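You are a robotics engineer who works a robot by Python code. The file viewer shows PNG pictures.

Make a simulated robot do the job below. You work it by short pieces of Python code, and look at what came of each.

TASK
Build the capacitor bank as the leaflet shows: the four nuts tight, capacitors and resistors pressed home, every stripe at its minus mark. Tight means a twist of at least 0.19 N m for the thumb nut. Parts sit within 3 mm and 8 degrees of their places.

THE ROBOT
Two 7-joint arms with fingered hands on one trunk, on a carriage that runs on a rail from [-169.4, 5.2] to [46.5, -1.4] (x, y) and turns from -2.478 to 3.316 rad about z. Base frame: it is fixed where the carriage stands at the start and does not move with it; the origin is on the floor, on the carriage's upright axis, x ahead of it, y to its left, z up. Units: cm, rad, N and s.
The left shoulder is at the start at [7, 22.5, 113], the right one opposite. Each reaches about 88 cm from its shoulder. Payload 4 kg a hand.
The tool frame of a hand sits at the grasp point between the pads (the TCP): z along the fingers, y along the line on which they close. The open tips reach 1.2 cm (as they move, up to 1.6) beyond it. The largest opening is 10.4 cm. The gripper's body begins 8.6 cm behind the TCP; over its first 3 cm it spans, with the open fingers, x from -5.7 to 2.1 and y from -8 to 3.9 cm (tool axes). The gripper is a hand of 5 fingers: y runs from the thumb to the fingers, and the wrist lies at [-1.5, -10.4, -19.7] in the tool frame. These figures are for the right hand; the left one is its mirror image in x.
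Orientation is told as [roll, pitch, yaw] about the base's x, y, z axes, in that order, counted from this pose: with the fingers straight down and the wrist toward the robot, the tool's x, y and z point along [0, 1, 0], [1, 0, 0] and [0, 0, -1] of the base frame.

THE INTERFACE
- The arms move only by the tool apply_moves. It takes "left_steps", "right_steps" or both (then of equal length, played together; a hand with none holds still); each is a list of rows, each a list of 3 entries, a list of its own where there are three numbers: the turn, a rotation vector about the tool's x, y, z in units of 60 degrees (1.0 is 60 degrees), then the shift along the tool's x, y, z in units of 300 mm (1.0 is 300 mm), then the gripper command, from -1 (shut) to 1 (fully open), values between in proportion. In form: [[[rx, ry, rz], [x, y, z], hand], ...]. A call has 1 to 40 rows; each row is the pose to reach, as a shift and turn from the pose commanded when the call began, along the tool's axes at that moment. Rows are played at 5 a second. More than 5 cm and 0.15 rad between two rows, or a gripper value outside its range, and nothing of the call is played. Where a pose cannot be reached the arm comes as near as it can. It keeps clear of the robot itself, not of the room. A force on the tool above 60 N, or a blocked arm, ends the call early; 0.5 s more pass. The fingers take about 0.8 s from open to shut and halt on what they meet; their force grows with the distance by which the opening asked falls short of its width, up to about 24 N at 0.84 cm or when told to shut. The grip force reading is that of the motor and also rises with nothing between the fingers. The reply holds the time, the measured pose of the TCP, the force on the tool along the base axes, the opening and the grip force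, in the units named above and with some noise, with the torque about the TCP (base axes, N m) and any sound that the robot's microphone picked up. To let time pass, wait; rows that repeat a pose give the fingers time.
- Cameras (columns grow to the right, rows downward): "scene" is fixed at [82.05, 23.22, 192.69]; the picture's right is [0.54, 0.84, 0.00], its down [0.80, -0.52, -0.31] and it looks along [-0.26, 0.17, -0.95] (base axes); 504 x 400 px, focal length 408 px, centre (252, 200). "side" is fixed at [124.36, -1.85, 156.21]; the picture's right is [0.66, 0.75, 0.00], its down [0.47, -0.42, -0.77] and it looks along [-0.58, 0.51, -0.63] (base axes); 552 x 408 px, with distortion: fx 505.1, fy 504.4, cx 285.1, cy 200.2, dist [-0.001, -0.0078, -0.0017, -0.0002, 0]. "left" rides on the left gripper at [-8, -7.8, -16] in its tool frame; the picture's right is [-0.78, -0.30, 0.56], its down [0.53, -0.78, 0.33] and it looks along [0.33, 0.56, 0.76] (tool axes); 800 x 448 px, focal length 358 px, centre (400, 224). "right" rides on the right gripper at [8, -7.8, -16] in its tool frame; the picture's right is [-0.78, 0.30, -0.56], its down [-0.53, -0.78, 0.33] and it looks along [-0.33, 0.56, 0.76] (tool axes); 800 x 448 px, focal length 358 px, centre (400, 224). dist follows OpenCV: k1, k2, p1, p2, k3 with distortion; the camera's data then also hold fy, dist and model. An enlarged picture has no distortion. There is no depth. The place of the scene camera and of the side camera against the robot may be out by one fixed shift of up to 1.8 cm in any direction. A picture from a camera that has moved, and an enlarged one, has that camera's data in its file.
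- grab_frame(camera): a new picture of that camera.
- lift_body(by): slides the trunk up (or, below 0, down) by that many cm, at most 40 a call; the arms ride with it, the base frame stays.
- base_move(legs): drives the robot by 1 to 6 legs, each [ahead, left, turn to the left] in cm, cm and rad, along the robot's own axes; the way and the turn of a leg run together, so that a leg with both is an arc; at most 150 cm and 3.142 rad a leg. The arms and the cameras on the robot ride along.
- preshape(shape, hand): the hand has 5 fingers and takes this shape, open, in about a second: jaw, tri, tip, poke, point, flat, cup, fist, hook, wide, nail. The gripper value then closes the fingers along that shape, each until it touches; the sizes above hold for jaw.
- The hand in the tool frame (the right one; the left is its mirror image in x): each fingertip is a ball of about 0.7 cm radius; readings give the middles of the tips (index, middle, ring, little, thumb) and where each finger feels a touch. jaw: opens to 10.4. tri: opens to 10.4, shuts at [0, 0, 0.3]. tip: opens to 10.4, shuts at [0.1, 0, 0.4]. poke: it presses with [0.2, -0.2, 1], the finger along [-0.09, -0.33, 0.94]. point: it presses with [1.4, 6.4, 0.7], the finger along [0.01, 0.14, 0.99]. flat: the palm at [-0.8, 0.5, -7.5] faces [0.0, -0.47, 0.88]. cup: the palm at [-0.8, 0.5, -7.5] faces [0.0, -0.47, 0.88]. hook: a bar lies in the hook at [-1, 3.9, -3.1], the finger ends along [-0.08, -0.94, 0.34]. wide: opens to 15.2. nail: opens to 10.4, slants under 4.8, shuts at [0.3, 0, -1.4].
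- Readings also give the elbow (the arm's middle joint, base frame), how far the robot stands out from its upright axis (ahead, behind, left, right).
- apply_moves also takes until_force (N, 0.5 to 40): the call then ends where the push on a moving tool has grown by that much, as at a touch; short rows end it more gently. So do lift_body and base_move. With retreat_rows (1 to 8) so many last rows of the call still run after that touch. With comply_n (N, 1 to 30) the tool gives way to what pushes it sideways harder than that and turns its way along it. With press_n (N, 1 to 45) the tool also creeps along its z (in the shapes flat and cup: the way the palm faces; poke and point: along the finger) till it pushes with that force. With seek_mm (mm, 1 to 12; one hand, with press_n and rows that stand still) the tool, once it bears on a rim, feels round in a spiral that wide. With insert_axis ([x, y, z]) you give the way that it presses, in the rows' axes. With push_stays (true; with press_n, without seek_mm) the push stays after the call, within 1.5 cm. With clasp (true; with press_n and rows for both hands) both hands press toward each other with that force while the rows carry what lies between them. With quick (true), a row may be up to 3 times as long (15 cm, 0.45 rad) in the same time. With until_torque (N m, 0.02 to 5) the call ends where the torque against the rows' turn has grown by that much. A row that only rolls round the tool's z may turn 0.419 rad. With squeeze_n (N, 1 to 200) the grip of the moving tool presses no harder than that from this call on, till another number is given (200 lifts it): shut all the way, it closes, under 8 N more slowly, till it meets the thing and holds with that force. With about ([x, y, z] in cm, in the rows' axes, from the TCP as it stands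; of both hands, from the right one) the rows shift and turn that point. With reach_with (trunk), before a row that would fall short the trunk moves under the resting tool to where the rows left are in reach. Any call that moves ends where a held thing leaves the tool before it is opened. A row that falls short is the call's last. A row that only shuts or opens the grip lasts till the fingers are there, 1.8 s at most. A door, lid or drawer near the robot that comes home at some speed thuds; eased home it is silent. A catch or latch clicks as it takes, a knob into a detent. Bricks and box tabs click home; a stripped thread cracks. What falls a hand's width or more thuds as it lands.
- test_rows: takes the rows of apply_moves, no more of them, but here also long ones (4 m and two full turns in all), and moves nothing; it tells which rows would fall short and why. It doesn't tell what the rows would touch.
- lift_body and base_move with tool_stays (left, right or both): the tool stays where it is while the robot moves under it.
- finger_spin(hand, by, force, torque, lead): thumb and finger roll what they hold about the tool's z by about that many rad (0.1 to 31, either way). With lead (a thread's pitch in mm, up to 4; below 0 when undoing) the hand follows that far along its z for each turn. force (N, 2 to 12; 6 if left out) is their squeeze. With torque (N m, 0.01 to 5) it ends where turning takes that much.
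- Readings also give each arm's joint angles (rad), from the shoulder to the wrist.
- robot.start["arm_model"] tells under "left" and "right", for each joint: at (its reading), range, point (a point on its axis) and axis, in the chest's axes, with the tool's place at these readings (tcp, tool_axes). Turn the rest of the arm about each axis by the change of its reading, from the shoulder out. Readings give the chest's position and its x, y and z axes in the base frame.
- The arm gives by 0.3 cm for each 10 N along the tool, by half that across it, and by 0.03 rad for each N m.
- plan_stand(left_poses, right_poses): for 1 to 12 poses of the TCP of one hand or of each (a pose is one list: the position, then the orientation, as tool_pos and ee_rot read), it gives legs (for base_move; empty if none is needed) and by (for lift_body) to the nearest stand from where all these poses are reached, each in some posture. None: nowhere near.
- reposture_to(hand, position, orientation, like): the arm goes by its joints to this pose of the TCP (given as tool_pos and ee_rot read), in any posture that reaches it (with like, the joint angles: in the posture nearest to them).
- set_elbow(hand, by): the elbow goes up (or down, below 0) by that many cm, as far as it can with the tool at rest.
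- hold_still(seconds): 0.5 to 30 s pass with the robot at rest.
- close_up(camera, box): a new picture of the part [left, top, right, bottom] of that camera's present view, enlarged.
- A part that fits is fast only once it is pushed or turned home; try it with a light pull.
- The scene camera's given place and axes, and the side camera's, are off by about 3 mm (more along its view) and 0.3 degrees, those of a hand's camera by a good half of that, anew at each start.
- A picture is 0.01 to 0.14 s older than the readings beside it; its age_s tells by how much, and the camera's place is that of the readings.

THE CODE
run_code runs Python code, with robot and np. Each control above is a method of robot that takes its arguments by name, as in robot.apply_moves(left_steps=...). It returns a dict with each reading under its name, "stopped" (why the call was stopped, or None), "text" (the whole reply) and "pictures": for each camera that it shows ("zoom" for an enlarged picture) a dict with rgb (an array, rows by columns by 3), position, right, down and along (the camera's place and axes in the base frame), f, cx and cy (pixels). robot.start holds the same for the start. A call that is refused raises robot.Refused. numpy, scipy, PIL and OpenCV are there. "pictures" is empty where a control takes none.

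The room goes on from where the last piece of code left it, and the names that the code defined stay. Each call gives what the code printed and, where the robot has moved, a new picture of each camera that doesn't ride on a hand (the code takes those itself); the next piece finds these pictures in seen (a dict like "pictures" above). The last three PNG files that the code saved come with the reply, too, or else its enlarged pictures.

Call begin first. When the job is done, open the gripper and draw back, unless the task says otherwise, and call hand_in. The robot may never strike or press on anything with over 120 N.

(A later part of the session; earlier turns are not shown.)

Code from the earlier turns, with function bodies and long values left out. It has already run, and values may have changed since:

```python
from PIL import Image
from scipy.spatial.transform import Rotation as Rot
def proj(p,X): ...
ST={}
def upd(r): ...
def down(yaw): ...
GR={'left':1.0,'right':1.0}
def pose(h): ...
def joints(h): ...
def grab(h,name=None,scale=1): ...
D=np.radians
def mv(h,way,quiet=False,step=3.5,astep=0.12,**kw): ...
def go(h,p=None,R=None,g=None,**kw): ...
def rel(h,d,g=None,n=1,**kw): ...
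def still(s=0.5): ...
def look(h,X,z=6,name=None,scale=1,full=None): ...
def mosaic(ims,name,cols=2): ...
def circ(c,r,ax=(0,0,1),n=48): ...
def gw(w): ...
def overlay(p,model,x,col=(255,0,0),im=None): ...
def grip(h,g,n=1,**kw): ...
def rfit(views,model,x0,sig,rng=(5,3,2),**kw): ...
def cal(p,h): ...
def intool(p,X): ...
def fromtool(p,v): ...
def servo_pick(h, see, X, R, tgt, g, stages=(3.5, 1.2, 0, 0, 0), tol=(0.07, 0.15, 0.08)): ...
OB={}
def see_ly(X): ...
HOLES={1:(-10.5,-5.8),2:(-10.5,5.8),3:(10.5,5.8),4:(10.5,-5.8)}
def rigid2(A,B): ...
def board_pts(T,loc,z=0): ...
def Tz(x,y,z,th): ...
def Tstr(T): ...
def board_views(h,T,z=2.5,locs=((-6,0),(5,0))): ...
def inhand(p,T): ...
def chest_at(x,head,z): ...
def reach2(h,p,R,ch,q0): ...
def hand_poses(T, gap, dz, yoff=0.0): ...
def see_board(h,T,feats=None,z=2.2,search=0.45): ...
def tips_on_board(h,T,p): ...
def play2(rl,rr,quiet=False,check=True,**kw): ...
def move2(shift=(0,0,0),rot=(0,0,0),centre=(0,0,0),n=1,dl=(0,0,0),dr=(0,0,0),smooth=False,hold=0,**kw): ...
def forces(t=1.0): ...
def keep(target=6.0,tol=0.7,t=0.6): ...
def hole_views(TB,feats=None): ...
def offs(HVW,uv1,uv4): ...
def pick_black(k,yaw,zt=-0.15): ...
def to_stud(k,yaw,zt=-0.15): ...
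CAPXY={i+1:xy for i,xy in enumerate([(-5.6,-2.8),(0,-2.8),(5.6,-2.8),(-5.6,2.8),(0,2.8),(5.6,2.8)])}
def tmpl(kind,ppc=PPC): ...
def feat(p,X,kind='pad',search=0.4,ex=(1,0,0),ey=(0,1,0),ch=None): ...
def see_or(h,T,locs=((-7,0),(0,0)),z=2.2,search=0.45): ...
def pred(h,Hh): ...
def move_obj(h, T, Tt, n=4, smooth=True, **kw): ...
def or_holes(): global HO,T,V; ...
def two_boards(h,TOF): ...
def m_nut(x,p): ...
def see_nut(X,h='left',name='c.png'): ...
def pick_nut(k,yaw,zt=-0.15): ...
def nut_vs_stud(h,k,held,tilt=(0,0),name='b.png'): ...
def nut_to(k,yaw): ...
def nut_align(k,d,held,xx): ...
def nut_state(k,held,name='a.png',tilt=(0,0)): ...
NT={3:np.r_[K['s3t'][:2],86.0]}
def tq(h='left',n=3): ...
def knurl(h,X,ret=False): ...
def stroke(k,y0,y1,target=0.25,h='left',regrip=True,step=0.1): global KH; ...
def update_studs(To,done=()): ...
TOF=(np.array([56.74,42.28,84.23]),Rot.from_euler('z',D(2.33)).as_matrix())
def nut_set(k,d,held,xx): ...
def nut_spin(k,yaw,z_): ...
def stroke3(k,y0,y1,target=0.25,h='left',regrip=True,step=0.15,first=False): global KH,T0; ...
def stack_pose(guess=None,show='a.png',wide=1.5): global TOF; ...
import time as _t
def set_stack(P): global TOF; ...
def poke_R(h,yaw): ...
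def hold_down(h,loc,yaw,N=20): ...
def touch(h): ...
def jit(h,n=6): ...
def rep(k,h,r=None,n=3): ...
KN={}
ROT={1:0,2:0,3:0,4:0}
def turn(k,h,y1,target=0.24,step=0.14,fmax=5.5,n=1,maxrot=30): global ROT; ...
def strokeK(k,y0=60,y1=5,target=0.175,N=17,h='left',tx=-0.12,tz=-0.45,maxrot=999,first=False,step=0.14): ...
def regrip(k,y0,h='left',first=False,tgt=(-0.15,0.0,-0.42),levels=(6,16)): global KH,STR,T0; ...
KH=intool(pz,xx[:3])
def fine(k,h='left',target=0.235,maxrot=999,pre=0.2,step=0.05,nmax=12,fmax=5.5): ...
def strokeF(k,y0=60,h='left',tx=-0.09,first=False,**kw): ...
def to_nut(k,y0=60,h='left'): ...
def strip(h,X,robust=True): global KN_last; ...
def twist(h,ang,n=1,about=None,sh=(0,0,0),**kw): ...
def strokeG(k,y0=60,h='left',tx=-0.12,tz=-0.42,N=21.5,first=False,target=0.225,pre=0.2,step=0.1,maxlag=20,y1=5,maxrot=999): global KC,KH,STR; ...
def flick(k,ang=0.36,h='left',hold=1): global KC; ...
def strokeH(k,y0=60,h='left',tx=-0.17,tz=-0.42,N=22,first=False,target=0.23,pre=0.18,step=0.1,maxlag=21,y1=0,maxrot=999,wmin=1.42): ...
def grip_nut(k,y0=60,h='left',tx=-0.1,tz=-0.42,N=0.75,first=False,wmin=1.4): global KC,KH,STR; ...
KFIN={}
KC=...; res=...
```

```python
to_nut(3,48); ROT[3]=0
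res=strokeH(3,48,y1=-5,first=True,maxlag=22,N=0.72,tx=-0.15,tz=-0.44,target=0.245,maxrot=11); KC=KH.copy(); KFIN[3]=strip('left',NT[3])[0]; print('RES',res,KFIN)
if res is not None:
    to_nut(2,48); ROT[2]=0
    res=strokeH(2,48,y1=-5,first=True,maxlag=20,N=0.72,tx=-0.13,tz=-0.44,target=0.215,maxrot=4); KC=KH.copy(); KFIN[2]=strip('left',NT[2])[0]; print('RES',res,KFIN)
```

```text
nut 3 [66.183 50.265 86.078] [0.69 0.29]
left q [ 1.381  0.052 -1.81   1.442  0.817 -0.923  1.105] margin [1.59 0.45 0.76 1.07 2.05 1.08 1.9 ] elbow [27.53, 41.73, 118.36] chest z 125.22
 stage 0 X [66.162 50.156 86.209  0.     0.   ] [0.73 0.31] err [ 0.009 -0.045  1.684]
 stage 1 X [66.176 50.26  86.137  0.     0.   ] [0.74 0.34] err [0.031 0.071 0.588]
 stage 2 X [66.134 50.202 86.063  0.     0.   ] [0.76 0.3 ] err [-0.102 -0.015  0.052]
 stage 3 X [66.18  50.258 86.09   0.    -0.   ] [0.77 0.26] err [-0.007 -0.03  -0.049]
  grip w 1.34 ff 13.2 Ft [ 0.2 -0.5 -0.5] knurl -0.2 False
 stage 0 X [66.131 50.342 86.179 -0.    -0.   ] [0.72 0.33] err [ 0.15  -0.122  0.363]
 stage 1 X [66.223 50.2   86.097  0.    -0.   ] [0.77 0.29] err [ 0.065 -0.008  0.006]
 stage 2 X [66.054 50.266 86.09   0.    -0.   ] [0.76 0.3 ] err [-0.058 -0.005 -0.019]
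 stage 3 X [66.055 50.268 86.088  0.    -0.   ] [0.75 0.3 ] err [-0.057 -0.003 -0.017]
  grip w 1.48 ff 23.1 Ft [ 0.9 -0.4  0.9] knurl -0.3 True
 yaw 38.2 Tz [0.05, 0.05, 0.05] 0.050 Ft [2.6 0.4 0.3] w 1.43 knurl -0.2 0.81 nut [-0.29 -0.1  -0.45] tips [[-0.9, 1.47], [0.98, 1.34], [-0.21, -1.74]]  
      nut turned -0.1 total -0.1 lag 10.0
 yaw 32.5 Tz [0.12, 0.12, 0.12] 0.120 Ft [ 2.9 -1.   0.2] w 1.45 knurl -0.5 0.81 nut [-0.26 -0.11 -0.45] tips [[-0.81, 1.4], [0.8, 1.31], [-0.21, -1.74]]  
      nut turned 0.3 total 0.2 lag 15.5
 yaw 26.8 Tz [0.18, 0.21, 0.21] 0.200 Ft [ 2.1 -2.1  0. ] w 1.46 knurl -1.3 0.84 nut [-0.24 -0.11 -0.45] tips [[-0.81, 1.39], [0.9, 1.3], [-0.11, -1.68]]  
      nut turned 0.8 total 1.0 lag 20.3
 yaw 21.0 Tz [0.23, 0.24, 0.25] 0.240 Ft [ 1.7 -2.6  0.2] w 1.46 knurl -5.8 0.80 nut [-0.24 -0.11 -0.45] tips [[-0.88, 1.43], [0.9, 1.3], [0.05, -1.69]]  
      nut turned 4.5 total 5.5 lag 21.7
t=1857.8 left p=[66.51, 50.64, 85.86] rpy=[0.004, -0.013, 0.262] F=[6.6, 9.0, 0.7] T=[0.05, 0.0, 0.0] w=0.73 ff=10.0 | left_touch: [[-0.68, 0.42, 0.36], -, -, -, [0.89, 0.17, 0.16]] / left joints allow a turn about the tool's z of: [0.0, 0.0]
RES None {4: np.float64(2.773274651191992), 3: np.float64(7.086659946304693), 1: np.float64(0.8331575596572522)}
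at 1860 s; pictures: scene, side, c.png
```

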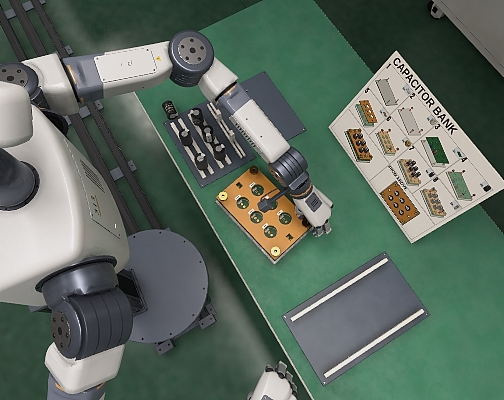

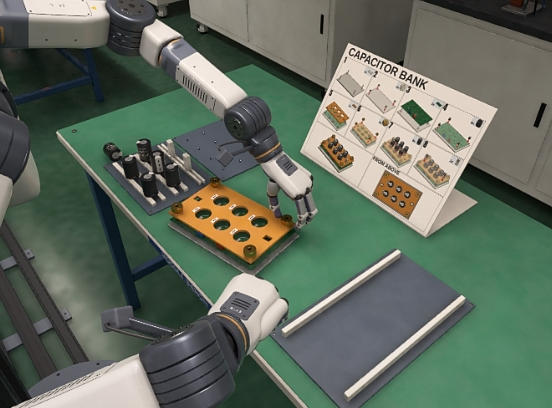

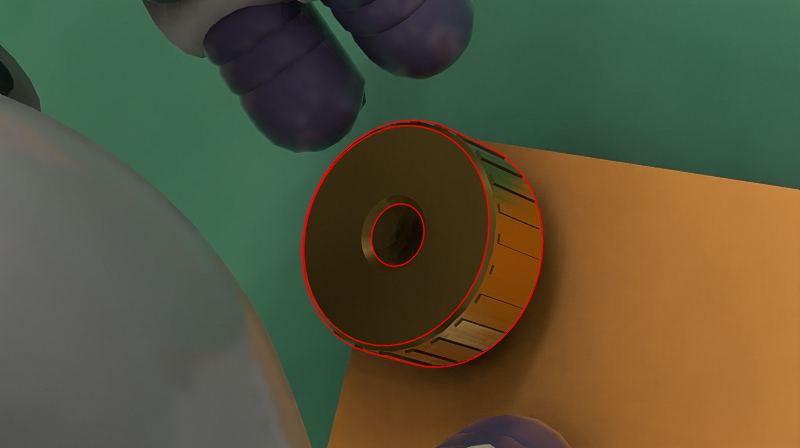

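```python
rel('left',[0,0,1.5],n=2,quiet=True); still(); xx,q,pz=see_nut(NT[3]+[-0.2,-0.3,0]); print(xx[:3],q); NT[3][:2]=xx[:2]
for k in (3,2):
    to_nut(k,55); ROT[k]=0
    res=strokeH(k,55,y1=0,first=True,maxlag=21,N=0.72,tx=-0.11,tz=-0.44,target=0.21,maxrot=999,step=0.08); KC=KH.copy(); KFIN[k]=strip('left',NT[k])[0]; print('RES',k,res,KFIN)
    if res is None: break
```

```text
[66.16  50.05  86.083] [0.71 0.32]
nut 3 [66.239 50.24  86.085] [0.7  0.38]
left q [ 1.457  0.016 -1.902  1.459  0.829 -0.958  1.318] margin [1.51 0.42 0.66 1.05 2.03 1.05 1.68] elbow [28.81, 41.47, 120.51] chest z 125.14
 stage 0 X [66.28  50.17  86.013 -0.     0.   ] [0.74 0.35] err [ 0.166 -0.02   1.952]
 stage 1 X [66.102 50.286 86.04   0.    -0.   ] [0.74 0.32] err [-0.014  0.065  0.58 ]
 stage 2 X [66.226 50.282 86.09   0.     0.   ] [0.76 0.29] err [ 0.09  -0.023  0.038]
 stage 3 X [66.223 50.282 86.127  0.     0.   ] [0.77 0.29] err [-0.014 -0.019 -0.076]
 stage 4 X [66.142 50.324 86.084  0.    -0.   ] [0.76 0.29] err [-0.024 -0.029  0.017]
  grip w 1.67 ff 17.0 Ft [ 1.1 -1.   0.1] knurl -5.1 True
 yaw 45.0 Tz [0.15, 0.14, 0.16] 0.150 Ft [ 1.3 -1.6  0.1] w 1.5 knurl -5.9 0.82 nut [-0.08 -0.02 -0.43] tips [[-0.98, 1.28], [1.03, 1.32], [-0.09, -1.57]]  
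      nut turned 0.8 total 0.8 lag 9.5
 yaw 40.7 Tz [0.24, 0.18, 0.14] 0.187 Ft [-0.2 -0.7  0.2] w 1.44 knurl -5.9 0.74 nut [-0.05 -0.06 -0.42] tips [[-0.92, 1.27], [0.84, 1.46], [-0.17, -1.77]]  
      nut turned 0.1 total 0.8 lag 13.7
 yaw 35.8 Tz [0.23, 0.19, 0.24] 0.220 Ft [-4.3 -0.6  0.3] w 1.48 knurl -5.5 0.70 nut [ 0.07 -0.04 -0.43] tips [[-0.8, 1.37], [0.84, 1.46], [-0.14, -1.57]]  
      nut turned -0.4 total 0.4 lag 19.0
RES 3 True {4: np.float64(2.773274651191992), 3: np.float64(-5.292779779024023), 1: np.float64(0.8331575596572522)}
nut 2 [45.472 46.636 86.168] [0.77 0.31]
left q [ 1.515  0.6   -2.03   2.058  0.583 -0.941  1.412] margin [1.45 1.   0.54 0.46 2.28 1.07 1.59] elbow [9.01, 39.57, 122.83] chest z 125.45
 stage 0 X [45.464 46.574 86.15   0.    -0.   ] [0.76 0.29] err [ 0.033 -0.088  1.921]
 stage 1 X [45.508 46.433 86.098 -0.    -0.   ] [0.77 0.32] err [ 0.016 -0.095  0.6  ]
 stage 2 X [45.581 46.675 86.095  0.     0.   ] [0.78 0.33] err [-0.134  0.059 -0.044]
 stage 3 X [45.572 46.571 86.118  0.    -0.   ] [0.78 0.32] err [-0.029  0.051 -0.049]
  grip w 1.21 ff 18.3 Ft [ 2.7 -0.   0.7] knurl 0.6 False
 stage 0 X [45.557 46.643 86.035  0.     0.   ] [0.77 0.25] err [ 0.115 -0.049  0.235]
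 stage 1 X [45.412 46.699 86.126 -0.     0.   ] [0.78 0.28] err [ 0.025 -0.023 -0.03 ]
  grip w 1.64 ff 17.0 Ft [ 0.7  0.3 -0.9] knurl 0.6 True
 yaw 44.5 Tz [0.1, 0.11, 0.1] 0.103 Ft [-0.6 -2.5 -0.3] w 1.54 knurl 0.5 0.80 nut [-0.06 -0.04 -0.48] tips [[-0.93, 1.33], [0.87, 1.42], [-0.2, -1.55]]  
      nut turned 0.1 total 0.1 lag 10.4
 yaw 40.3 Tz [0.14, 0.17, 0.17] 0.160 Ft [-3.2 -0.   0.2] w 1.55 knurl 0.5 0.76 nut [ 0.02 -0.02 -0.48] tips [[-0.79, 1.29], [0.88, 1.44], [-0.24, -1.64]]  
      nut turned -0.1 total 0.0 lag 14.7
 yaw 35.8 Tz [0.16, 0.22, 0.17] 0.183 Ft [-0.7 -1.7  0.1] w 1.46 knurl -0.2 0.89 nut [-0.1  -0.07 -0.48] tips [[-0.82, 1.4], [0.8, 1.37], [0.41, -1.65]]  
      nut turned 0.7 total 0.7 lag 18.4
 yaw 30.9 Tz [0.18, 0.17, 0.14] 0.163 Ft [ 1.2 -0.4 -0.2] w 1.54 knurl -0.3 0.86 nut [-0.19 -0.05 -0.48] tips [[-0.9, 1.4], [0.91, 1.44], [0.2, -1.7]]  
      nut turned 0.1 total 0.8 lag 23.2
RES 2 False {4: np.float64(2.773274651191992), 3: np.float64(-5.292779779024023), 1: np.float64(0.8331575596572522), 2: np.float64(0.1828233603150138)}
at 1908 s; pictures: scene, side, c.png
```

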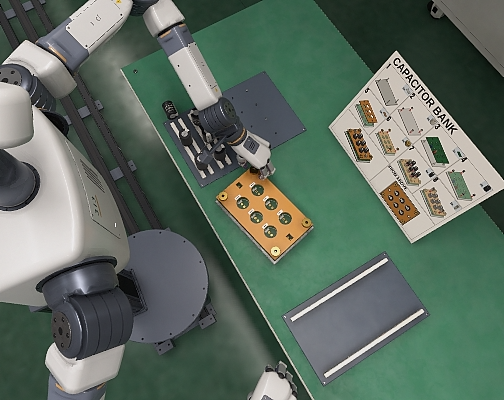

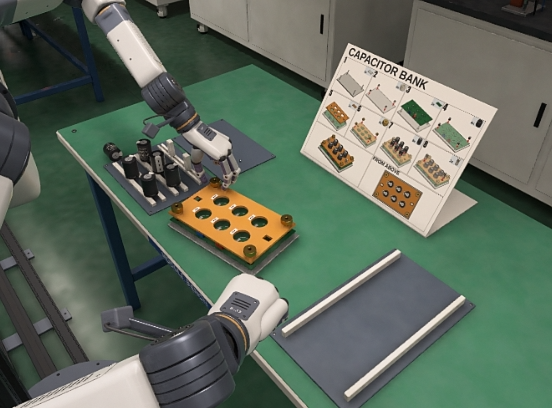

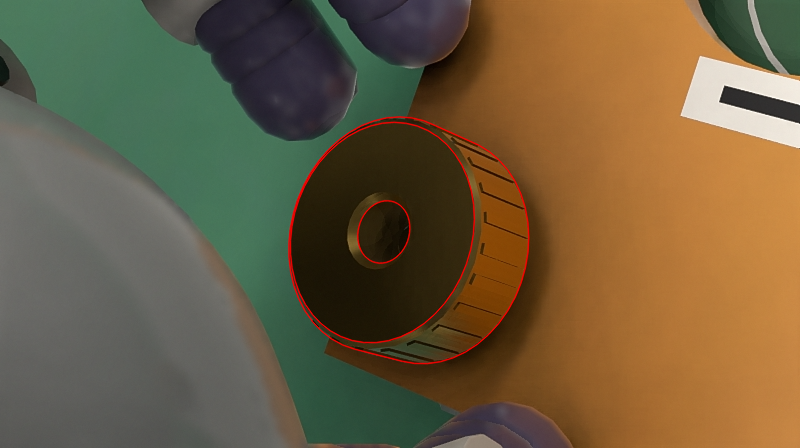

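```python
rel('left',[0,0,3],n=2,quiet=True); go('left',[36,52,100],down(D(50)),quiet=True); still()
def m_plate(x,p):
    T=(np.r_[x[0],x[1],x[3]],Rot.from_euler('z',x[2]).as_matrix()); o=[]
    for i in range(1,7): o.append(proj(p,circ(board_pts(T,CAPXY[i])[0],x[4],np.array([0,0,1.]))))
    return o
def fit_plate(views=None,guess=None,sig=(0.4,0.4,0.03),name='b.png'):
    global TOF
    T=guess or TOF; yaw=Rot.from_matrix(T[1]).as_rotvec()[2]
    V=views or [look(c,T[0],z=4.0) for c in('scene','side')]
    x,q=rfit(V,m_plate,np.r_[T[0][:2],yaw,84.23,1.8],[*sig,0.02,0.03],N=80)
    print('plate',x[:2],'yaw %.2f'%np.degrees(x[2]),x[3:],q); TOF=(np.r_[x[:2],84.23],Rot.from_euler('z',x[2]).as_matrix())
    if name: mosaic([overlay(v,m_plate,x) for v in V],name)
    for k in range(1,5): NT[k]=np.r_[board_pts(TOF,np.array(HOLES[k])+[0.07,0])[0][:2],86.08]; OB['s%d'%k]=('cyl',NT[k][:2].copy(),1.3,86.1)
    return x
print(CAPXY,HOLES)
t0=_t.time(); fit_plate(guess=(np.array([56.8,42.7,84.23]),Rot.from_euler('z',D(10)).as_matrix())); print(_t.time()-t0,NT)
```

```text
{1: (-5.6, -2.8), 2: (0, -2.8), 3: (5.6, -2.8), 4: (-5.6, 2.8), 5: (0, 2.8), 6: (5.6, 2.8)} {1: (-10.5, -5.8), 2: (-10.5, 5.8), 3: (10.5, 5.8), 4: (10.5, -5.8)}
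plate [56.71  42.797] yaw 9.95 [84.275  1.81 ] [0.88 0.29]
11.935151815414429 {3: array([66.118, 50.336, 86.08 ]), 1: array([47.439, 35.281, 86.08 ]), 2: array([45.434, 46.707, 86.08 ]), 4: array([68.123, 38.911, 86.08 ])}
at 1911 s; pictures: scene, side, b.png
```

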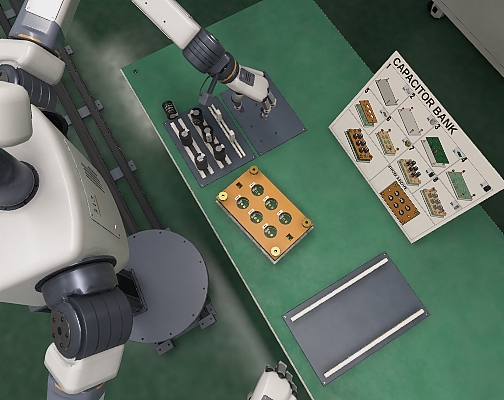

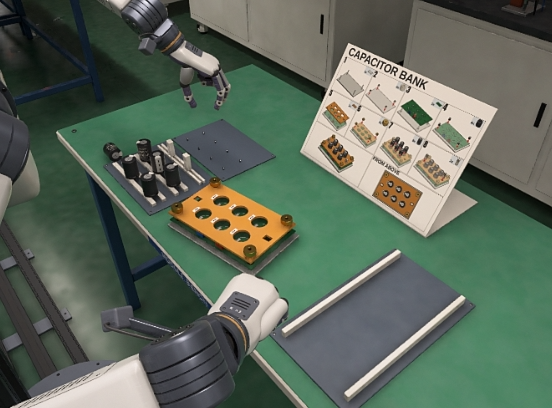

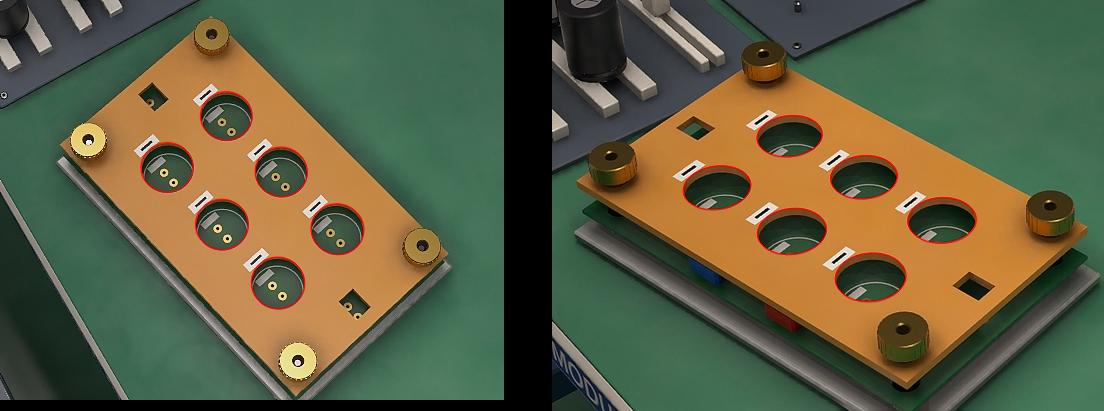

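```python
TORIG=(np.array([56.56,41.88,84.23]),Rot.from_euler('z',D(0.17)).as_matrix())
def poke_at(h,X,R): return np.asarray(X,float)-R@np.array([0.18 if h=='right' else -0.18,0.25,0.44])
R=poke_R('right',115)
A=board_pts(TOF,(7.8,8.6))[0]; A[2]=84.0; B=board_pts(TORIG,(7.8,7.95))[0]; B[2]=84.0; print(A,B)
mv('right',[(poke_at('right',[72,45,96],R),R,1),(poke_at('right',A+[0,0,6],R),R,1)],quiet=True); joints('right')
go('right',poke_at('right',A,R),until_force=4); r=still(); 
z=look('side',A,z=5,name='a.png'); print(r['right_mean force'],touch('right'))
```

```text
[62.906 52.616 84.   ] [64.336 49.853 84.   ]
right q [ 0.278  0.51  -0.436  1.878  0.717 -0.901 -0.019] margin [1.43 0.91 2.13 0.64 2.15 1.11 2.98] elbow [84.25, 10.32, 97.1] chest z 125.36
t=1917.0 right p=[63.38, 52.4, 84.81] rpy=[0.099, -0.336, 1.996] F=[-0.4, -0.6, 1.8] T=[-0.02, -0.01, 0.03] w=0.01 ff=0.0 STOP:stopped in row 2 (right hand): the force on the tool changed by as much as was asked; the commanded pose now lies on the row's line, as far along as the tool got | right_touch: [-, -, -, -, [-0.08, -2.27, -1.99]] / right joints allow a turn about the tool's z of: [1.047, -3.316] / stopped in row 2 (right hand): the force on the tool changed by as much as was asked; the commanded pose now lies on the row's line, as far along as the tool got
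[0.17, 0.2, 2.18] ['[-, -, -, -, [-0.05, -2.2, -2.03]]']
at 1917 s; pictures: scene, side, a.png
```

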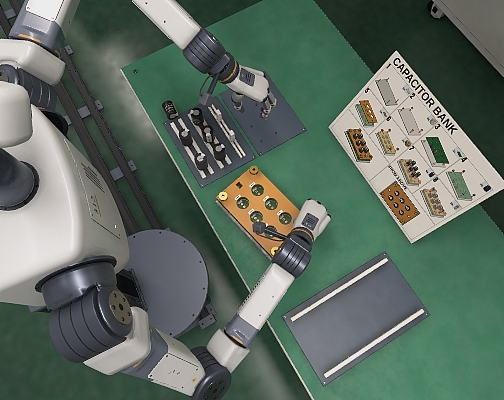

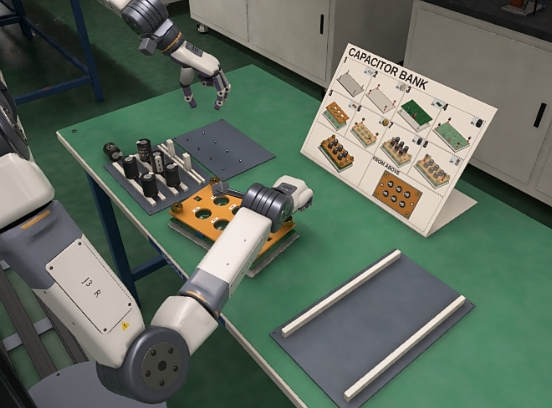

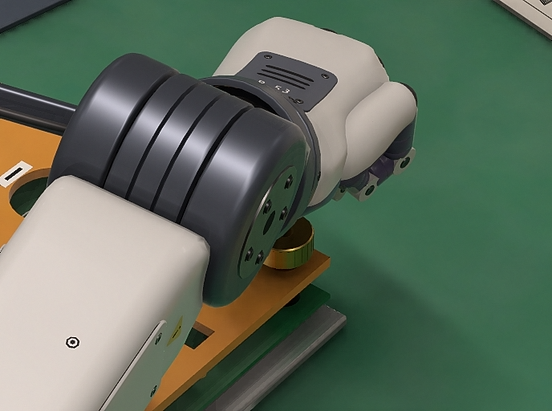

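```python
rel('right',[0,0,3],n=2,quiet=True)
R=poke_R('right',108)
A=board_pts(TOF,(5.6,8.6))[0]; A[2]=84.1; B=board_pts(TORIG,(5.6,8.0))[0]; B[2]=84.1
go('right',poke_at('right',A+[0,0,3.5],R),R,quiet=True)
r=go('right',poke_at('right',A,R),until_force=3); r=still(); print(r['right_mean force'],touch('right'))
if np.linalg.norm(r['right_mean force'])<1.5:
    for s_ in (0.35,0.7,1.0):
        r=mv('right',[(poke_at('right',A+(B-A)*s_,R),R,1,5)],until_force=12); r=still(); print(r['right_mean force'],touch('right'))
        if np.linalg.norm(r['right_mean force'])>12: break
    rel('right',[0,0.6,0],quiet=True); rel('right',[0,0,8],quiet=True); go('right',[80,40,98],quiet=True); fit_plate(guess=(np.array([56.7,42.2,84.23]),Rot.from_euler('z',D(1.5)).as_matrix()),sig=(0.6,0.6,0.04))
```

```text
t=1921.0 right p=[61.25, 51.99, 84.38] rpy=[0.095, -0.336, 1.868] F=[0.8, 0.1, -0.5] T=[0.02, -0.03, 0.03] w=0.01 ff=0.0 | right joints allow a turn about the tool's z of: [0.698, -3.665]
[-0.09, -0.46, -0.02] []
t=1922.9 right p=[61.51, 51.21, 84.69] rpy=[0.094, -0.341, 1.867] F=[-0.4, 1.8, 0.8] T=[-0.04, -0.04, 0.01] w=0.01 ff=0.0 | right joints allow a turn about the tool's z of: [0.698, -3.665]
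[-0.3, 2.22, 1.97] []
t=1924.9 right p=[61.96, 50.42, 84.48] rpy=[0.094, -0.343, 1.868] F=[-1.0, 7.8, 8.0] T=[0.32, 0.19, -0.09] w=0.01 ff=0.0 | right joints allow a turn about the tool's z of: [0.698, -3.84]
[1.02, 2.9, 12.27] []
plate [56.72  42.798] yaw 9.90 [84.235  1.805] [0.61 0.31]
at 1929 s; pictures: scene, side, b.png
```

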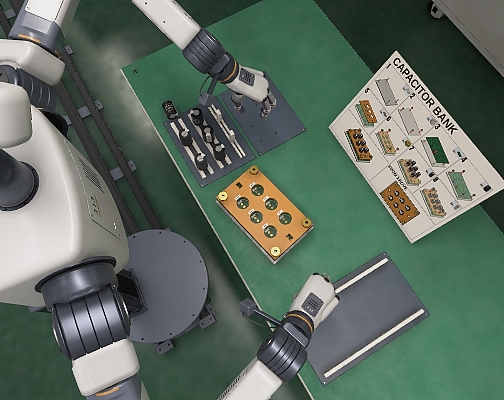

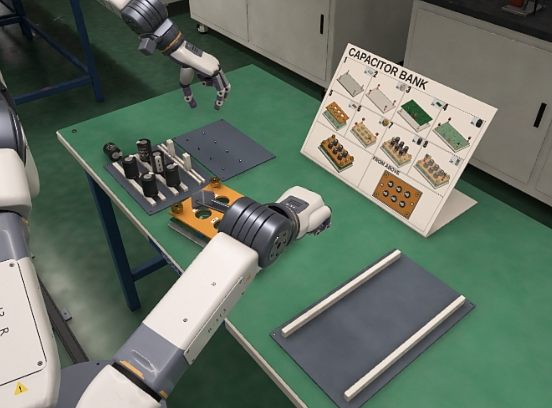

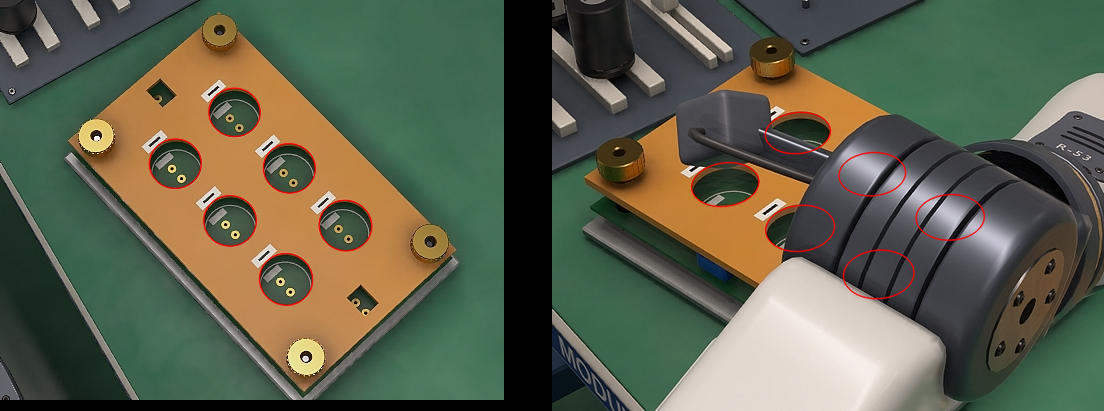

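```python
def push_edge(h,A,B,R,steps=(0.25,0.5,0.75,1.0),back=None):
    go(h,poke_at(h,A+[0,0,6],R),R,quiet=True); go(h,poke_at(h,A+[0,0,2],R),R,quiet=True)
    r=go(h,poke_at(h,A,R),until_force=3,quiet=True); r=still(); print(r[h+'_mean force'],touch(h),r[h+'_tool_pos'])
    if np.linalg.norm(r[h+'_mean force'])<1.5:
        for s_ in steps:
            r=mv(h,[(poke_at(h,A+(B-A)*s_,R),R,1,4)],until_force=12,quiet=True); r=still(); f=np.array(r[h+'_mean force']); print(f,touch(h),r[h+'_tool_pos'])
            if np.linalg.norm(f)>12 or abs(f[2])>5: break
    u=(A-B)/np.linalg.norm(A-B); rel(h,u*1.0,n=2,quiet=True); rel(h,[0,0,8],quiet=True)
Rp=down(D(108))@Rot.from_rotvec(Rot.from_matrix(down(D(108)).T@poke_R('right',108)).as_rotvec()*0.5).as_matrix()
A=board_pts(TOF,(5.6,8.7))[0]; A[2]=83.3; B=board_pts(TORIG,(5.6,7.85))[0]; B[2]=83.3
go('right',poke_at('right',A+[0,0,10],Rp),Rp,quiet=True)
push_edge('right',A,B,Rp)
go('right',[88,28,98],quiet=True); fit_plate(guess=(np.array([56.7,42.2,84.23]),Rot.from_euler('z',D(3)).as_matrix()),sig=(0.6,0.6,0.06))
```

```text
[0.14, 0.19, -0.25] [] [61.02, 52.11, 83.69]
[-0.32  1.07  0.39] [] [61.42, 51.42, 83.73]
[-0.71  4.56  3.37] [] [61.7, 50.87, 83.71]
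[0.28 6.46 3.12] ['[[0.2, 0.74, 0.22], -, -, -, -]'] [62.22, 50.3, 83.89]
[ 0.63 10.86  6.38] ['[[0.05, 1.39, 0.14], -, -, -, -]'] [62.5, 49.81, 83.81]
plate [56.718 42.768] yaw 9.88 [84.282  1.808] [0.91 0.29]
at 1945 s; pictures: scene, side, b.png
```

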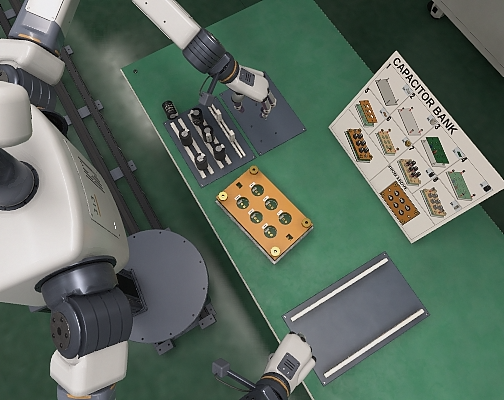

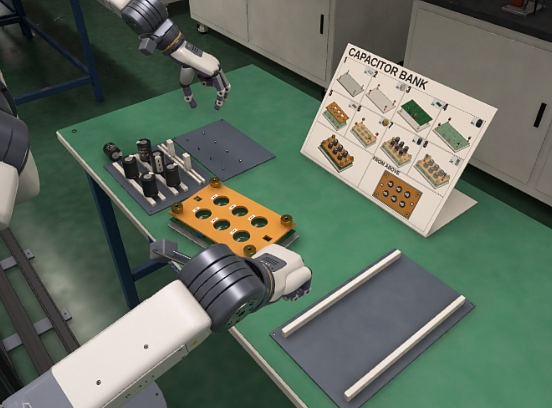

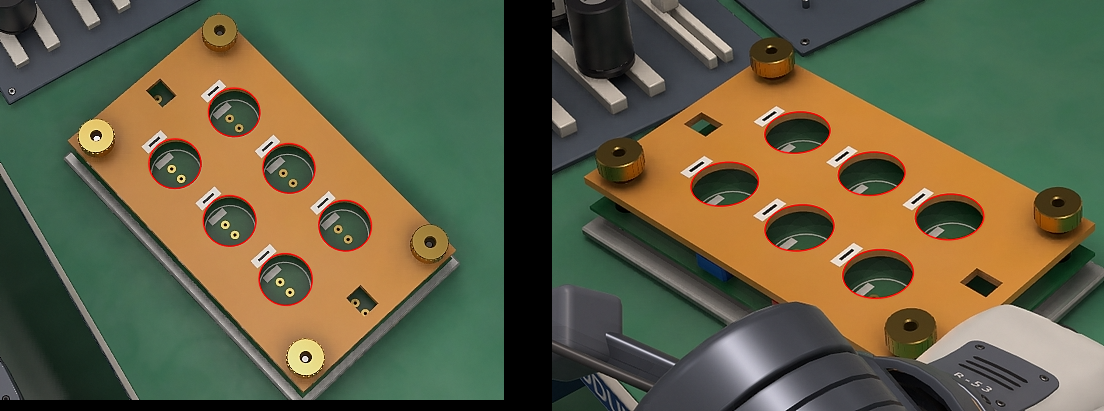

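```python
go('right',[92,16,100],quiet=True)
p0,R0=pose('left'); go('left',[55,46,96],down(D(62)),quiet=True)
to_nut(4,68)
def drag(k,Tt,nseg=4,h='left',w=0.9,y0=68,extra=2):
    if not grip_nut(k,y0,h,-0.1,-0.44,w,True,1.4): return
    X0=NT[k].copy(); X1=board_pts(Tt,np.array(HOLES[k])+[0.07,0])[0]; d=(X1-board_pts(TOF,np.array(HOLES[k])+[0.07,0])[0]); d[2]=0
    da=Rot.from_matrix(Tt[1]@TOF[1].T).as_rotvec()[2]-D(extra); print(d,np.degrees(da),'knurl',KN[k])
    for i in range(nseg):
        p0,Rr=pose(h); r=twist(h,-da/nseg,n=4,sh=Rr.T@(d/nseg),quiet=True); still(); s=strip(h,fromtool(cal(grab(h),h),KH))
        print(' ',(pose(h)[1].T@np.array(ST[h+'_mean force'])).round(1),ST[h+'_torque'],ST[h+'_gripper_width'],'nut',s[3].round(2),'knurl %.1f'%s[0])
        if np.linalg.norm(ST[h+'_mean force'])>13 or ST[h+'_gripper_width']<1.2 or np.hypot(*(s[3]-KH)[:2])>0.4: break
    grip(h,gw(4.2),squeeze_n=6,quiet=True); rel(h,[0,0,3],n=2,quiet=True)
drag(4,TORIG)
go('left',[60,54,98],down(D(40)),quiet=True); fit_plate(guess=(np.array([56.7,42.2,84.23]),Rot.from_euler('z',D(3)).as_matrix()),sig=(0.6,0.6,0.06))
```

```text
Traceback (most recent call last):
  File "code171", line 2, in <module>
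    p0,R0=pose('left'); go('left',[55,46,96],down(D(62)),quiet=True)
                        ~~^^^^^^^^^^^^^^^^^^^^^^^^^^^^^^^^^^^^^^^^^^
  File "code21", line 16, in go
    return mv(h,[(p0 if p is None else np.asarray(p,float),Rr0 if R is None else R,GR[h] if g is None else g)],**kw)
  File "code21", line 13, in mv
    return play(h,rowsto(p0,Rr0,way,step,astep),quiet,**kw)
  File "code21", line 7, in play
    if 'every row is in reach' not in t: raise Short(t)
                                         ^^^^^^^^^^^^^^
Short: left hand would fall short: row 6 (row 6: joint 4 at its end (1 is at the shoulder); short by 0.5 cm and 0.0 rad; the last pose is in reach with the trunk moved by 5.0 cm; with reach_with the robot looks for a place from which the rows are in reach)
left fingertips at the last pose, as now bent (base frame): [[45.5, 35.6, 95.7], [44.0, 36.5, 95.8], [41.0, 34.3, 101.8], [40.0, 34.7, 102.4], [42.3, 31.4, 95.9]]
at 1946 s; pictures: scene, side
```

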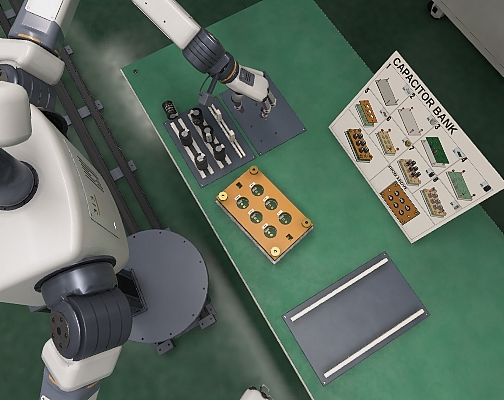

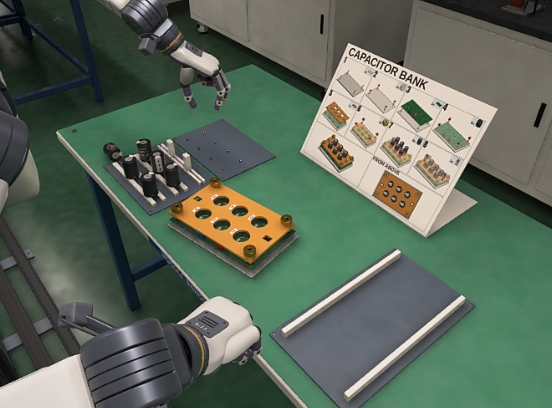

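```python
print(pose('left'),ST['left_tool_pos'],ST['left_ee_rot']); r=still(); print(r['text'])
print(robot.test_rows(left_steps=[[[0,0,0],[0,0,0],GR['left']]])['text'])
```

```text
(array([36.18, 52.18, 99.82]), array([[-0.985, -0.172, -0.007],
       [-0.172,  0.985,  0.009],
       [ 0.005,  0.01 , -1.   ]])) [36.18, 52.18, 99.82] [0.005, -0.004, 0.872]
time: 1947.0
left_tool_pos: [36.18, 52.15, 99.84]
left_ee_rot: [0.005, -0.004, 0.872]
left_contact_force: [-0.4, 0.8, 0.1]
left_mean force: [-0.3, 0.32, 0.01]
left_torque: [0.02, -0.01, 0.01]
left_gripper_width: 3.95
left_finger_force: 0.0
left_shape: tri
left_fingertips: [[-0.87, 2.58, 0.35], [0.92, 2.68, 0.4], [2.49, -0.72, -5.58], [3.65, -0.76, -6.17], [0.0, -2.69, 0.23]]
left_joint angles: [1.899, 0.878, -2.169, 2.066, 1.054, -0.679, 0.901]
left_elbow: [1.03, 33.96, 131.92]
right_tool_pos: [92.09, 16.02, 99.9]
right_ee_rot: [0.051, -0.166, 1.876]
right_contact_force: [-0.2, -0.5, 0.6]
right_mean force: [-0.21, 0.27, -0.38]
right_torque: [0.0, -0.02, 0.0]
right_gripper_width: 0.01
right_finger_force: 0.0
right_shape: poke
right_fingertips: [[0.35, 0.15, 0.29], [-0.92, -0.44, -4.72], [-2.47, -0.71, -5.49], [-3.71, -0.81, -6.21], [0.56, -0.28, -4.1]]
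right_joint angles: [-0.834, 0.497, 1.22, 2.243, 1.686, -1.431, -0.733]
right_elbow: [81.92, -20.68, 105.81]
trunk travel left (down, up): [-75.0, 19.0]
robot x, y, heading: [43.96, -1.2, 1.432]
stands out: [58.2, 37.7, 235.5, 59.2]
chest position: [43.9, -1.42, 125.61]
chest axes: [[0.1373, 0.9905, -0.0001], [-0.9905, 0.1373, 0.0], [0.0, 0.0001, 1.0]]
every row is in reach
left fingertips at the last pose, as now bent (base frame): [[38.5, 53.5, 99.5], [37.2, 54.8, 99.5], [33.8, 53.2, 105.5], [32.9, 53.8, 106.1], [34.4, 50.1, 99.6]]
at 1947 s; pictures: scene, side
```

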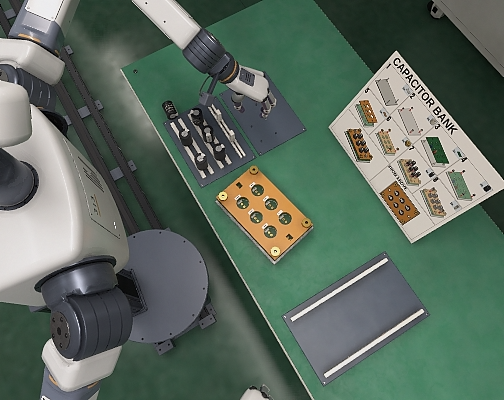

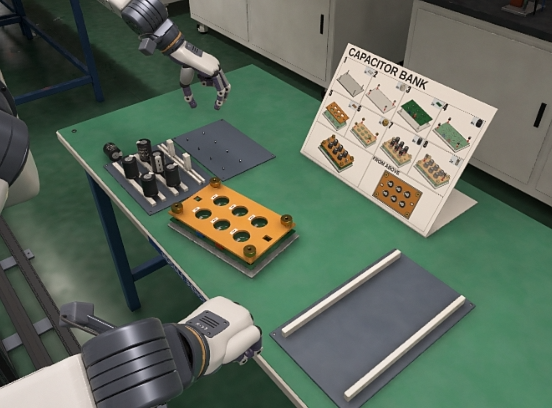

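```python
R0=np.array([[0,1,0],[1,0,0],[0,0,-1.]])
print(pose('left')[1],down(D(50)))
import types,dis
def gl(code):
    s={i.argval for i in dis.get_instructions(code) if i.opname=='LOAD_GLOBAL'}
    for c in code.co_consts:
        if isinstance(c,types.CodeType): s|=gl(c)
    return s
dep={}
for n_,f_ in list(globals().items()):
    if isinstance(f_,types.FunctionType) and f_.__globals__ is globals():
        for g_ in gl(f_.__code__):
            if g_ in globals() and not callable(globals()[g_]) and not isinstance(globals()[g_],types.ModuleType): dep.setdefault(g_,[]).append(n_)
for g_,v_ in dep.items(): print(g_,v_[:6])
```

```text
[[-0.766  0.643 -0.001]
 [ 0.643  0.766  0.006]
 [ 0.005  0.004 -1.   ]] [[-0.766  0.643  0.   ]
 [ 0.643  0.766  0.   ]
 [ 0.     0.    -1.   ]]
robot ['zoom', 'test', 'grab', 'play', 'still', 'box_for']
ps ['T2']
pc ['T2']
R0 ['rpy2R', 'R2rpy']
ST ['upd', 'chest', 'pose', 'brief', 'joints', 'tips']
AM ['fkc', 'ik', 'joints']
GR ['go', 'play', 'rel', 'nudge', 'move2', 'move_obj']
OBS ['collect', 'res2', 'bundle']
W ['collect', 'bundle']
CAL ['cal', 'uncal', 'BA']
RCT ['cal']
CTLOG ['cal']
CT ['cal']
VERT ['BA']
K ['BA', 'sp_vs_stud', 'align_drop', 'collect_pads', 'hole_views', 'pick_black']
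BO ['BA', 'collect_pads']
LEV ['BA']
BX ['carve_views']
HC ['carve_views']
BG ['carve']
zs ['T3']
zc ['T3']
OB ['clear', 'pick_black', 'pick_nut', 'update_studs', 'set_stack', 'fit_plate']
QL ['reach']
LL ['hand_poses']
LR ['hand_poses']
GF ['see_board', 'two_boards']
HOLES ['hole_views', 'or_holes', 'update_studs', 'stack_pose', 'set_stack', 'fit_plate']
HB ['pick_black', 'to_stud']
PPC ['_feat']
OF ['see_or', 'two_boards']
T ['or_holes']
HO ['or_holes']
V ['or_holes']
NR ['see_nut', 'nut_vs_stud', 'nut_state', 'knurl', 'update_studs', 'stack_pose']
NH ['see_nut', 'nut_vs_stud', 'nut_state', 'knurl', 'update_studs', 'stack_pose']
HT ['pick_nut']
NHT ['nut_vs_stud']
KH ['knurl', 'twist', 'turn', 'fine', 'strokeG', 'grip_nut']
NT ['stroke', 'update_studs', 'nut_spin', 'stroke3', 'set_stack', 'regrip']
T0 ['stroke3']
TRI ['stroke3']
TOF ['stack_pose', 'set_stack', 'hold_down', 'fit_plate']
KC ['strip']
STR ['rep', 'flick']
ROT ['turn', 'fine', 'strokeG', 'flick', 'strokeH']
KN ['turn', 'strokeK', 'fine', 'strokeF', 'strokeG', 'grip_nut']
CAPXY ['m_plate']
at 1947 s; pictures: none, as the robot has not moved
```

```python
def rpy2R(e,_R=np.array([[0,1,0],[1,0,0],[0,0,-1.]])): return Rot.from_euler('xyz',e).as_matrix()@_R
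r=upd(robot.set_elbow(hand='left',by=-15)); joints('left')
go('left',[55,46,96],down(D(62)),quiet=True)
def to_nut(k,y0=60,h='left'):
    p0,Rr=pose(h); zt=max(93,p0[2]) 
    mv(h,[([*p0[:2],zt],Rr,gw(3.9)),([*NT[k][:2],93],down(D(y0)),gw(3.9))],quiet=True); go(h,[*NT[k][:2],90],quiet=True); still()
    xx,q,pz=see_nut(NT[k],h); print('nut',k,xx[:3],q); NT[k][:2]=xx[:2]; joints(h)
to_nut(4,68)
def drag(k,Tt,nseg=4,h='left',w=0.9,y0=68,extra=2):
    if not grip_nut(k,y0,h,-0.1,-0.44,w,True,1.4): return
    X1=board_pts(Tt,np.array(HOLES[k])+[0.07,0])[0]; d=(X1-board_pts(TOF,np.array(HOLES[k])+[0.07,0])[0]); d[2]=0
    da=Rot.from_matrix(Tt[1]@TOF[1].T).as_rotvec()[2]-D(extra); print(d,np.degrees(da),'knurl',KN[k])
    for i in range(nseg):
        p0,Rr=pose(h); r=twist(h,-da/nseg,n=4,sh=Rr.T@(d/nseg),quiet=True); still(); s=strip(h,fromtool(cal(grab(h),h),KH))
        print(' ',(pose(h)[1].T@np.array(ST[h+'_mean force'])).round(1),ST[h+'_torque'],ST[h+'_gripper_width'],'nut',s[3].round(2),'knurl %.1f'%s[0])
        if np.linalg.norm(ST[h+'_mean force'])>13 or ST[h+'_gripper_width']<1.2 or np.hypot(*(s[3]-KH)[:2])>0.4: break
    grip(h,gw(4.2),squeeze_n=6,quiet=True); rel(h,[0,0,3],n=2,quiet=True)
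drag(4,TORIG)
go('left',[60,54,98],down(D(40)),quiet=True); fit_plate(guess=(np.array([56.7,42.2,84.23]),Rot.from_euler('z',D(3)).as_matrix()),sig=(0.6,0.6,0.06))
```

```text
left q [ 1.145  0.944 -1.243  2.068  1.002 -1.108  0.576] margin [1.82 1.35 1.32 0.45 1.86 0.9  2.43] elbow [-0.9, 31.83, 117.09] chest z 125.25
nut 4 [68.281 38.844 86.033] [0.7  0.22]
left q [ 1.031 -0.087 -1.569  1.639  0.396 -1.566  1.429] margin [1.94 0.31 1.   0.87 2.47 0.44 1.57] elbow [31.48, 36.71, 107.84] chest z 125.41
 stage 0 X [68.181 38.783 86.157  0.    -0.   ] [0.79 0.27] err [ 0.134 -0.215  1.96 ]
 stage 1 X [68.252 38.871 86.117  0.     0.   ] [0.76 0.31] err [0.    0.007 0.666]
 stage 2 X [68.216 38.697 86.13  -0.     0.   ] [0.77 0.26] err [-0.003 -0.063  0.014]
  grip w 1.63 ff 14.7 Ft [-1.8  0.4  0.3] knurl 2.7 True
[-0.979 -2.755  0.   ] -11.70615509579824 knurl 2.7038022068340024
  [-1.2  6.3 -0. ] [0.08, -0.03, 0.01] 1.52 nut [-0.08  0.16 -0.43] knurl 2.8
  [-0.8  7.5  0. ] [0.04, -0.05, 0.03] 1.54 nut [-0.12  0.18 -0.41] knurl 0.6
  [-0.5  9.2  0. ] [0.02, -0.02, -0.05] 1.52 nut [-0.11  0.12 -0.41] knurl -0.9
  [-0.   8.7  0. ] [0.04, -0.04, -0.11] 1.57 nut [-0.1   0.13 -0.41] knurl -2.5
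plate [56.427 41.785] yaw 4.56 [84.266  1.81 ] [0.88 0.33]
at 1972 s; pictures: scene, side, c.png, b.png
```

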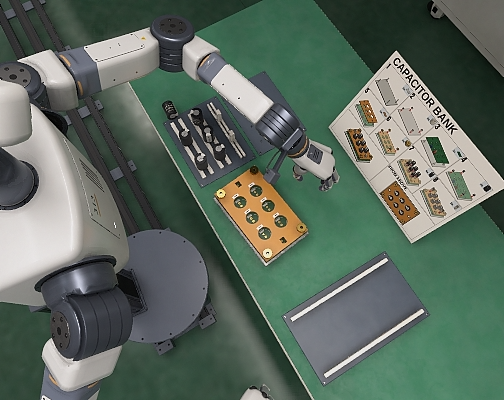

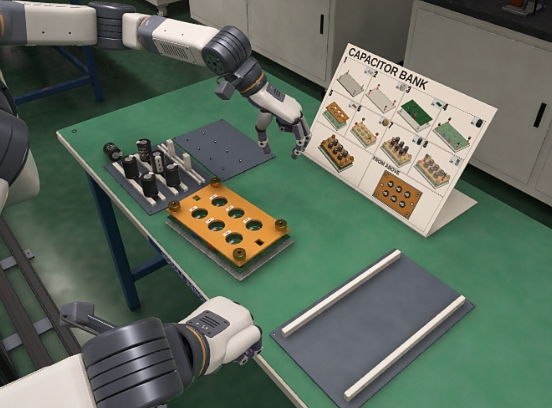

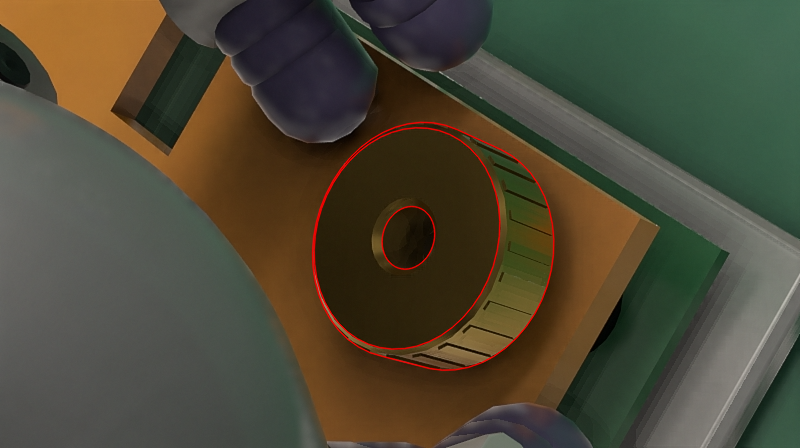

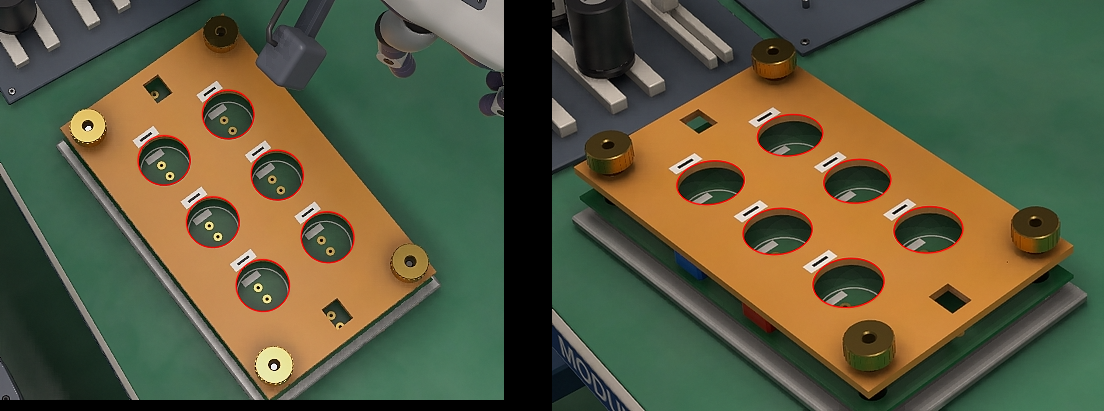

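```python
def drag(k,Tt,nseg=3,h='left',w=0.9,y0=68,over=0.6,frac=0.55):
    if not grip_nut(k,y0,h,-0.1,-0.44,w,True,1.35): return
    X1=board_pts(Tt,np.array(HOLES[k])+[0.07,0])[0]; d=(X1-board_pts(TOF,np.array(HOLES[k])+[0.07,0])[0]); d[2]=0; d*=1+over/np.linalg.norm(d)
    da=Rot.from_matrix(Tt[1]@TOF[1].T).as_rotvec()[2]*frac-D(2); print(d,np.degrees(da),'knurl',KN[k])
    for i in range(nseg):
        p0,Rr=pose(h); r=twist(h,-da/nseg,n=4,sh=Rr.T@(d/nseg),quiet=True); still(); s=strip(h,fromtool(cal(grab(h),h),KH))
        print(' ',(pose(h)[1].T@np.array(ST[h+'_mean force'])).round(1),ST[h+'_torque'],ST[h+'_gripper_width'],'nut',s[3].round(2),'knurl %.1f'%s[0])
        if np.linalg.norm(ST[h+'_mean force'])>13 or ST[h+'_gripper_width']<1.2 or np.hypot(*(s[3]-KH)[:2])>0.45: break
    grip(h,gw(4.2),squeeze_n=6,quiet=True); rel(h,[0,0,3],n=2,quiet=True); still()
to_nut(2,57); drag(2,TORIG,y0=57)
go('left',[44,55,97],down(D(50)),quiet=True); fit_plate(guess=(TOF[0]+[0.2,0.3,0],Rot.from_euler('z',D(2.5)).as_matrix()),sig=(0.4,0.4,0.03))
```

```text
nut 2 [45.647 46.562 86.139] [0.73 0.29]
left q [ 1.03   0.661 -1.468  2.056  0.539 -1.192  1.045] margin [1.94 1.06 1.1  0.46 2.32 0.82 1.96] elbow [7.04, 35.1, 111.11] chest z 125.31
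 stage 0 X [45.607 46.506 86.056  0.    -0.   ] [0.76 0.29] err [-0.063 -0.153  2.046]
 stage 1 X [45.709 46.616 86.143  0.    -0.   ] [0.77 0.26] err [0.05  0.004 0.735]
 stage 2 X [45.749 46.652 86.104  0.    -0.   ] [0.76 0.33] err [ 0.012  0.08  -0.093]
 stage 3 X [45.688 46.625 86.17  -0.     0.   ] [0.77 0.27] err [ 0.014 -0.017  0.02 ]
  grip w 1.77 ff 17.0 Ft [-0.2 -0.6  0.3] knurl -5.0 True
[0.851 1.428 0.   ] -4.415467734052876 knurl -4.981670148780074
  [ 0.4 -9.1 -0.8] [-0.08, 0.02, 0.03] 1.56 nut [-0.01 -0.18 -0.43] knurl -4.8
  [  1.3 -11.2  -1.6] [-0.04, 0.03, 0.07] 1.52 nut [-0.01 -0.29 -0.43] knurl -5.9
  [ 0.8 -9.7  0.1] [0.0, -0.02, 0.04] 1.46 nut [ 0.06 -0.19 -0.44] knurl 7.2
plate [56.611 42.314] yaw 1.62 [84.275  1.809] [0.88 0.28]
at 1992 s; pictures: scene, side, c.png, b.png
```

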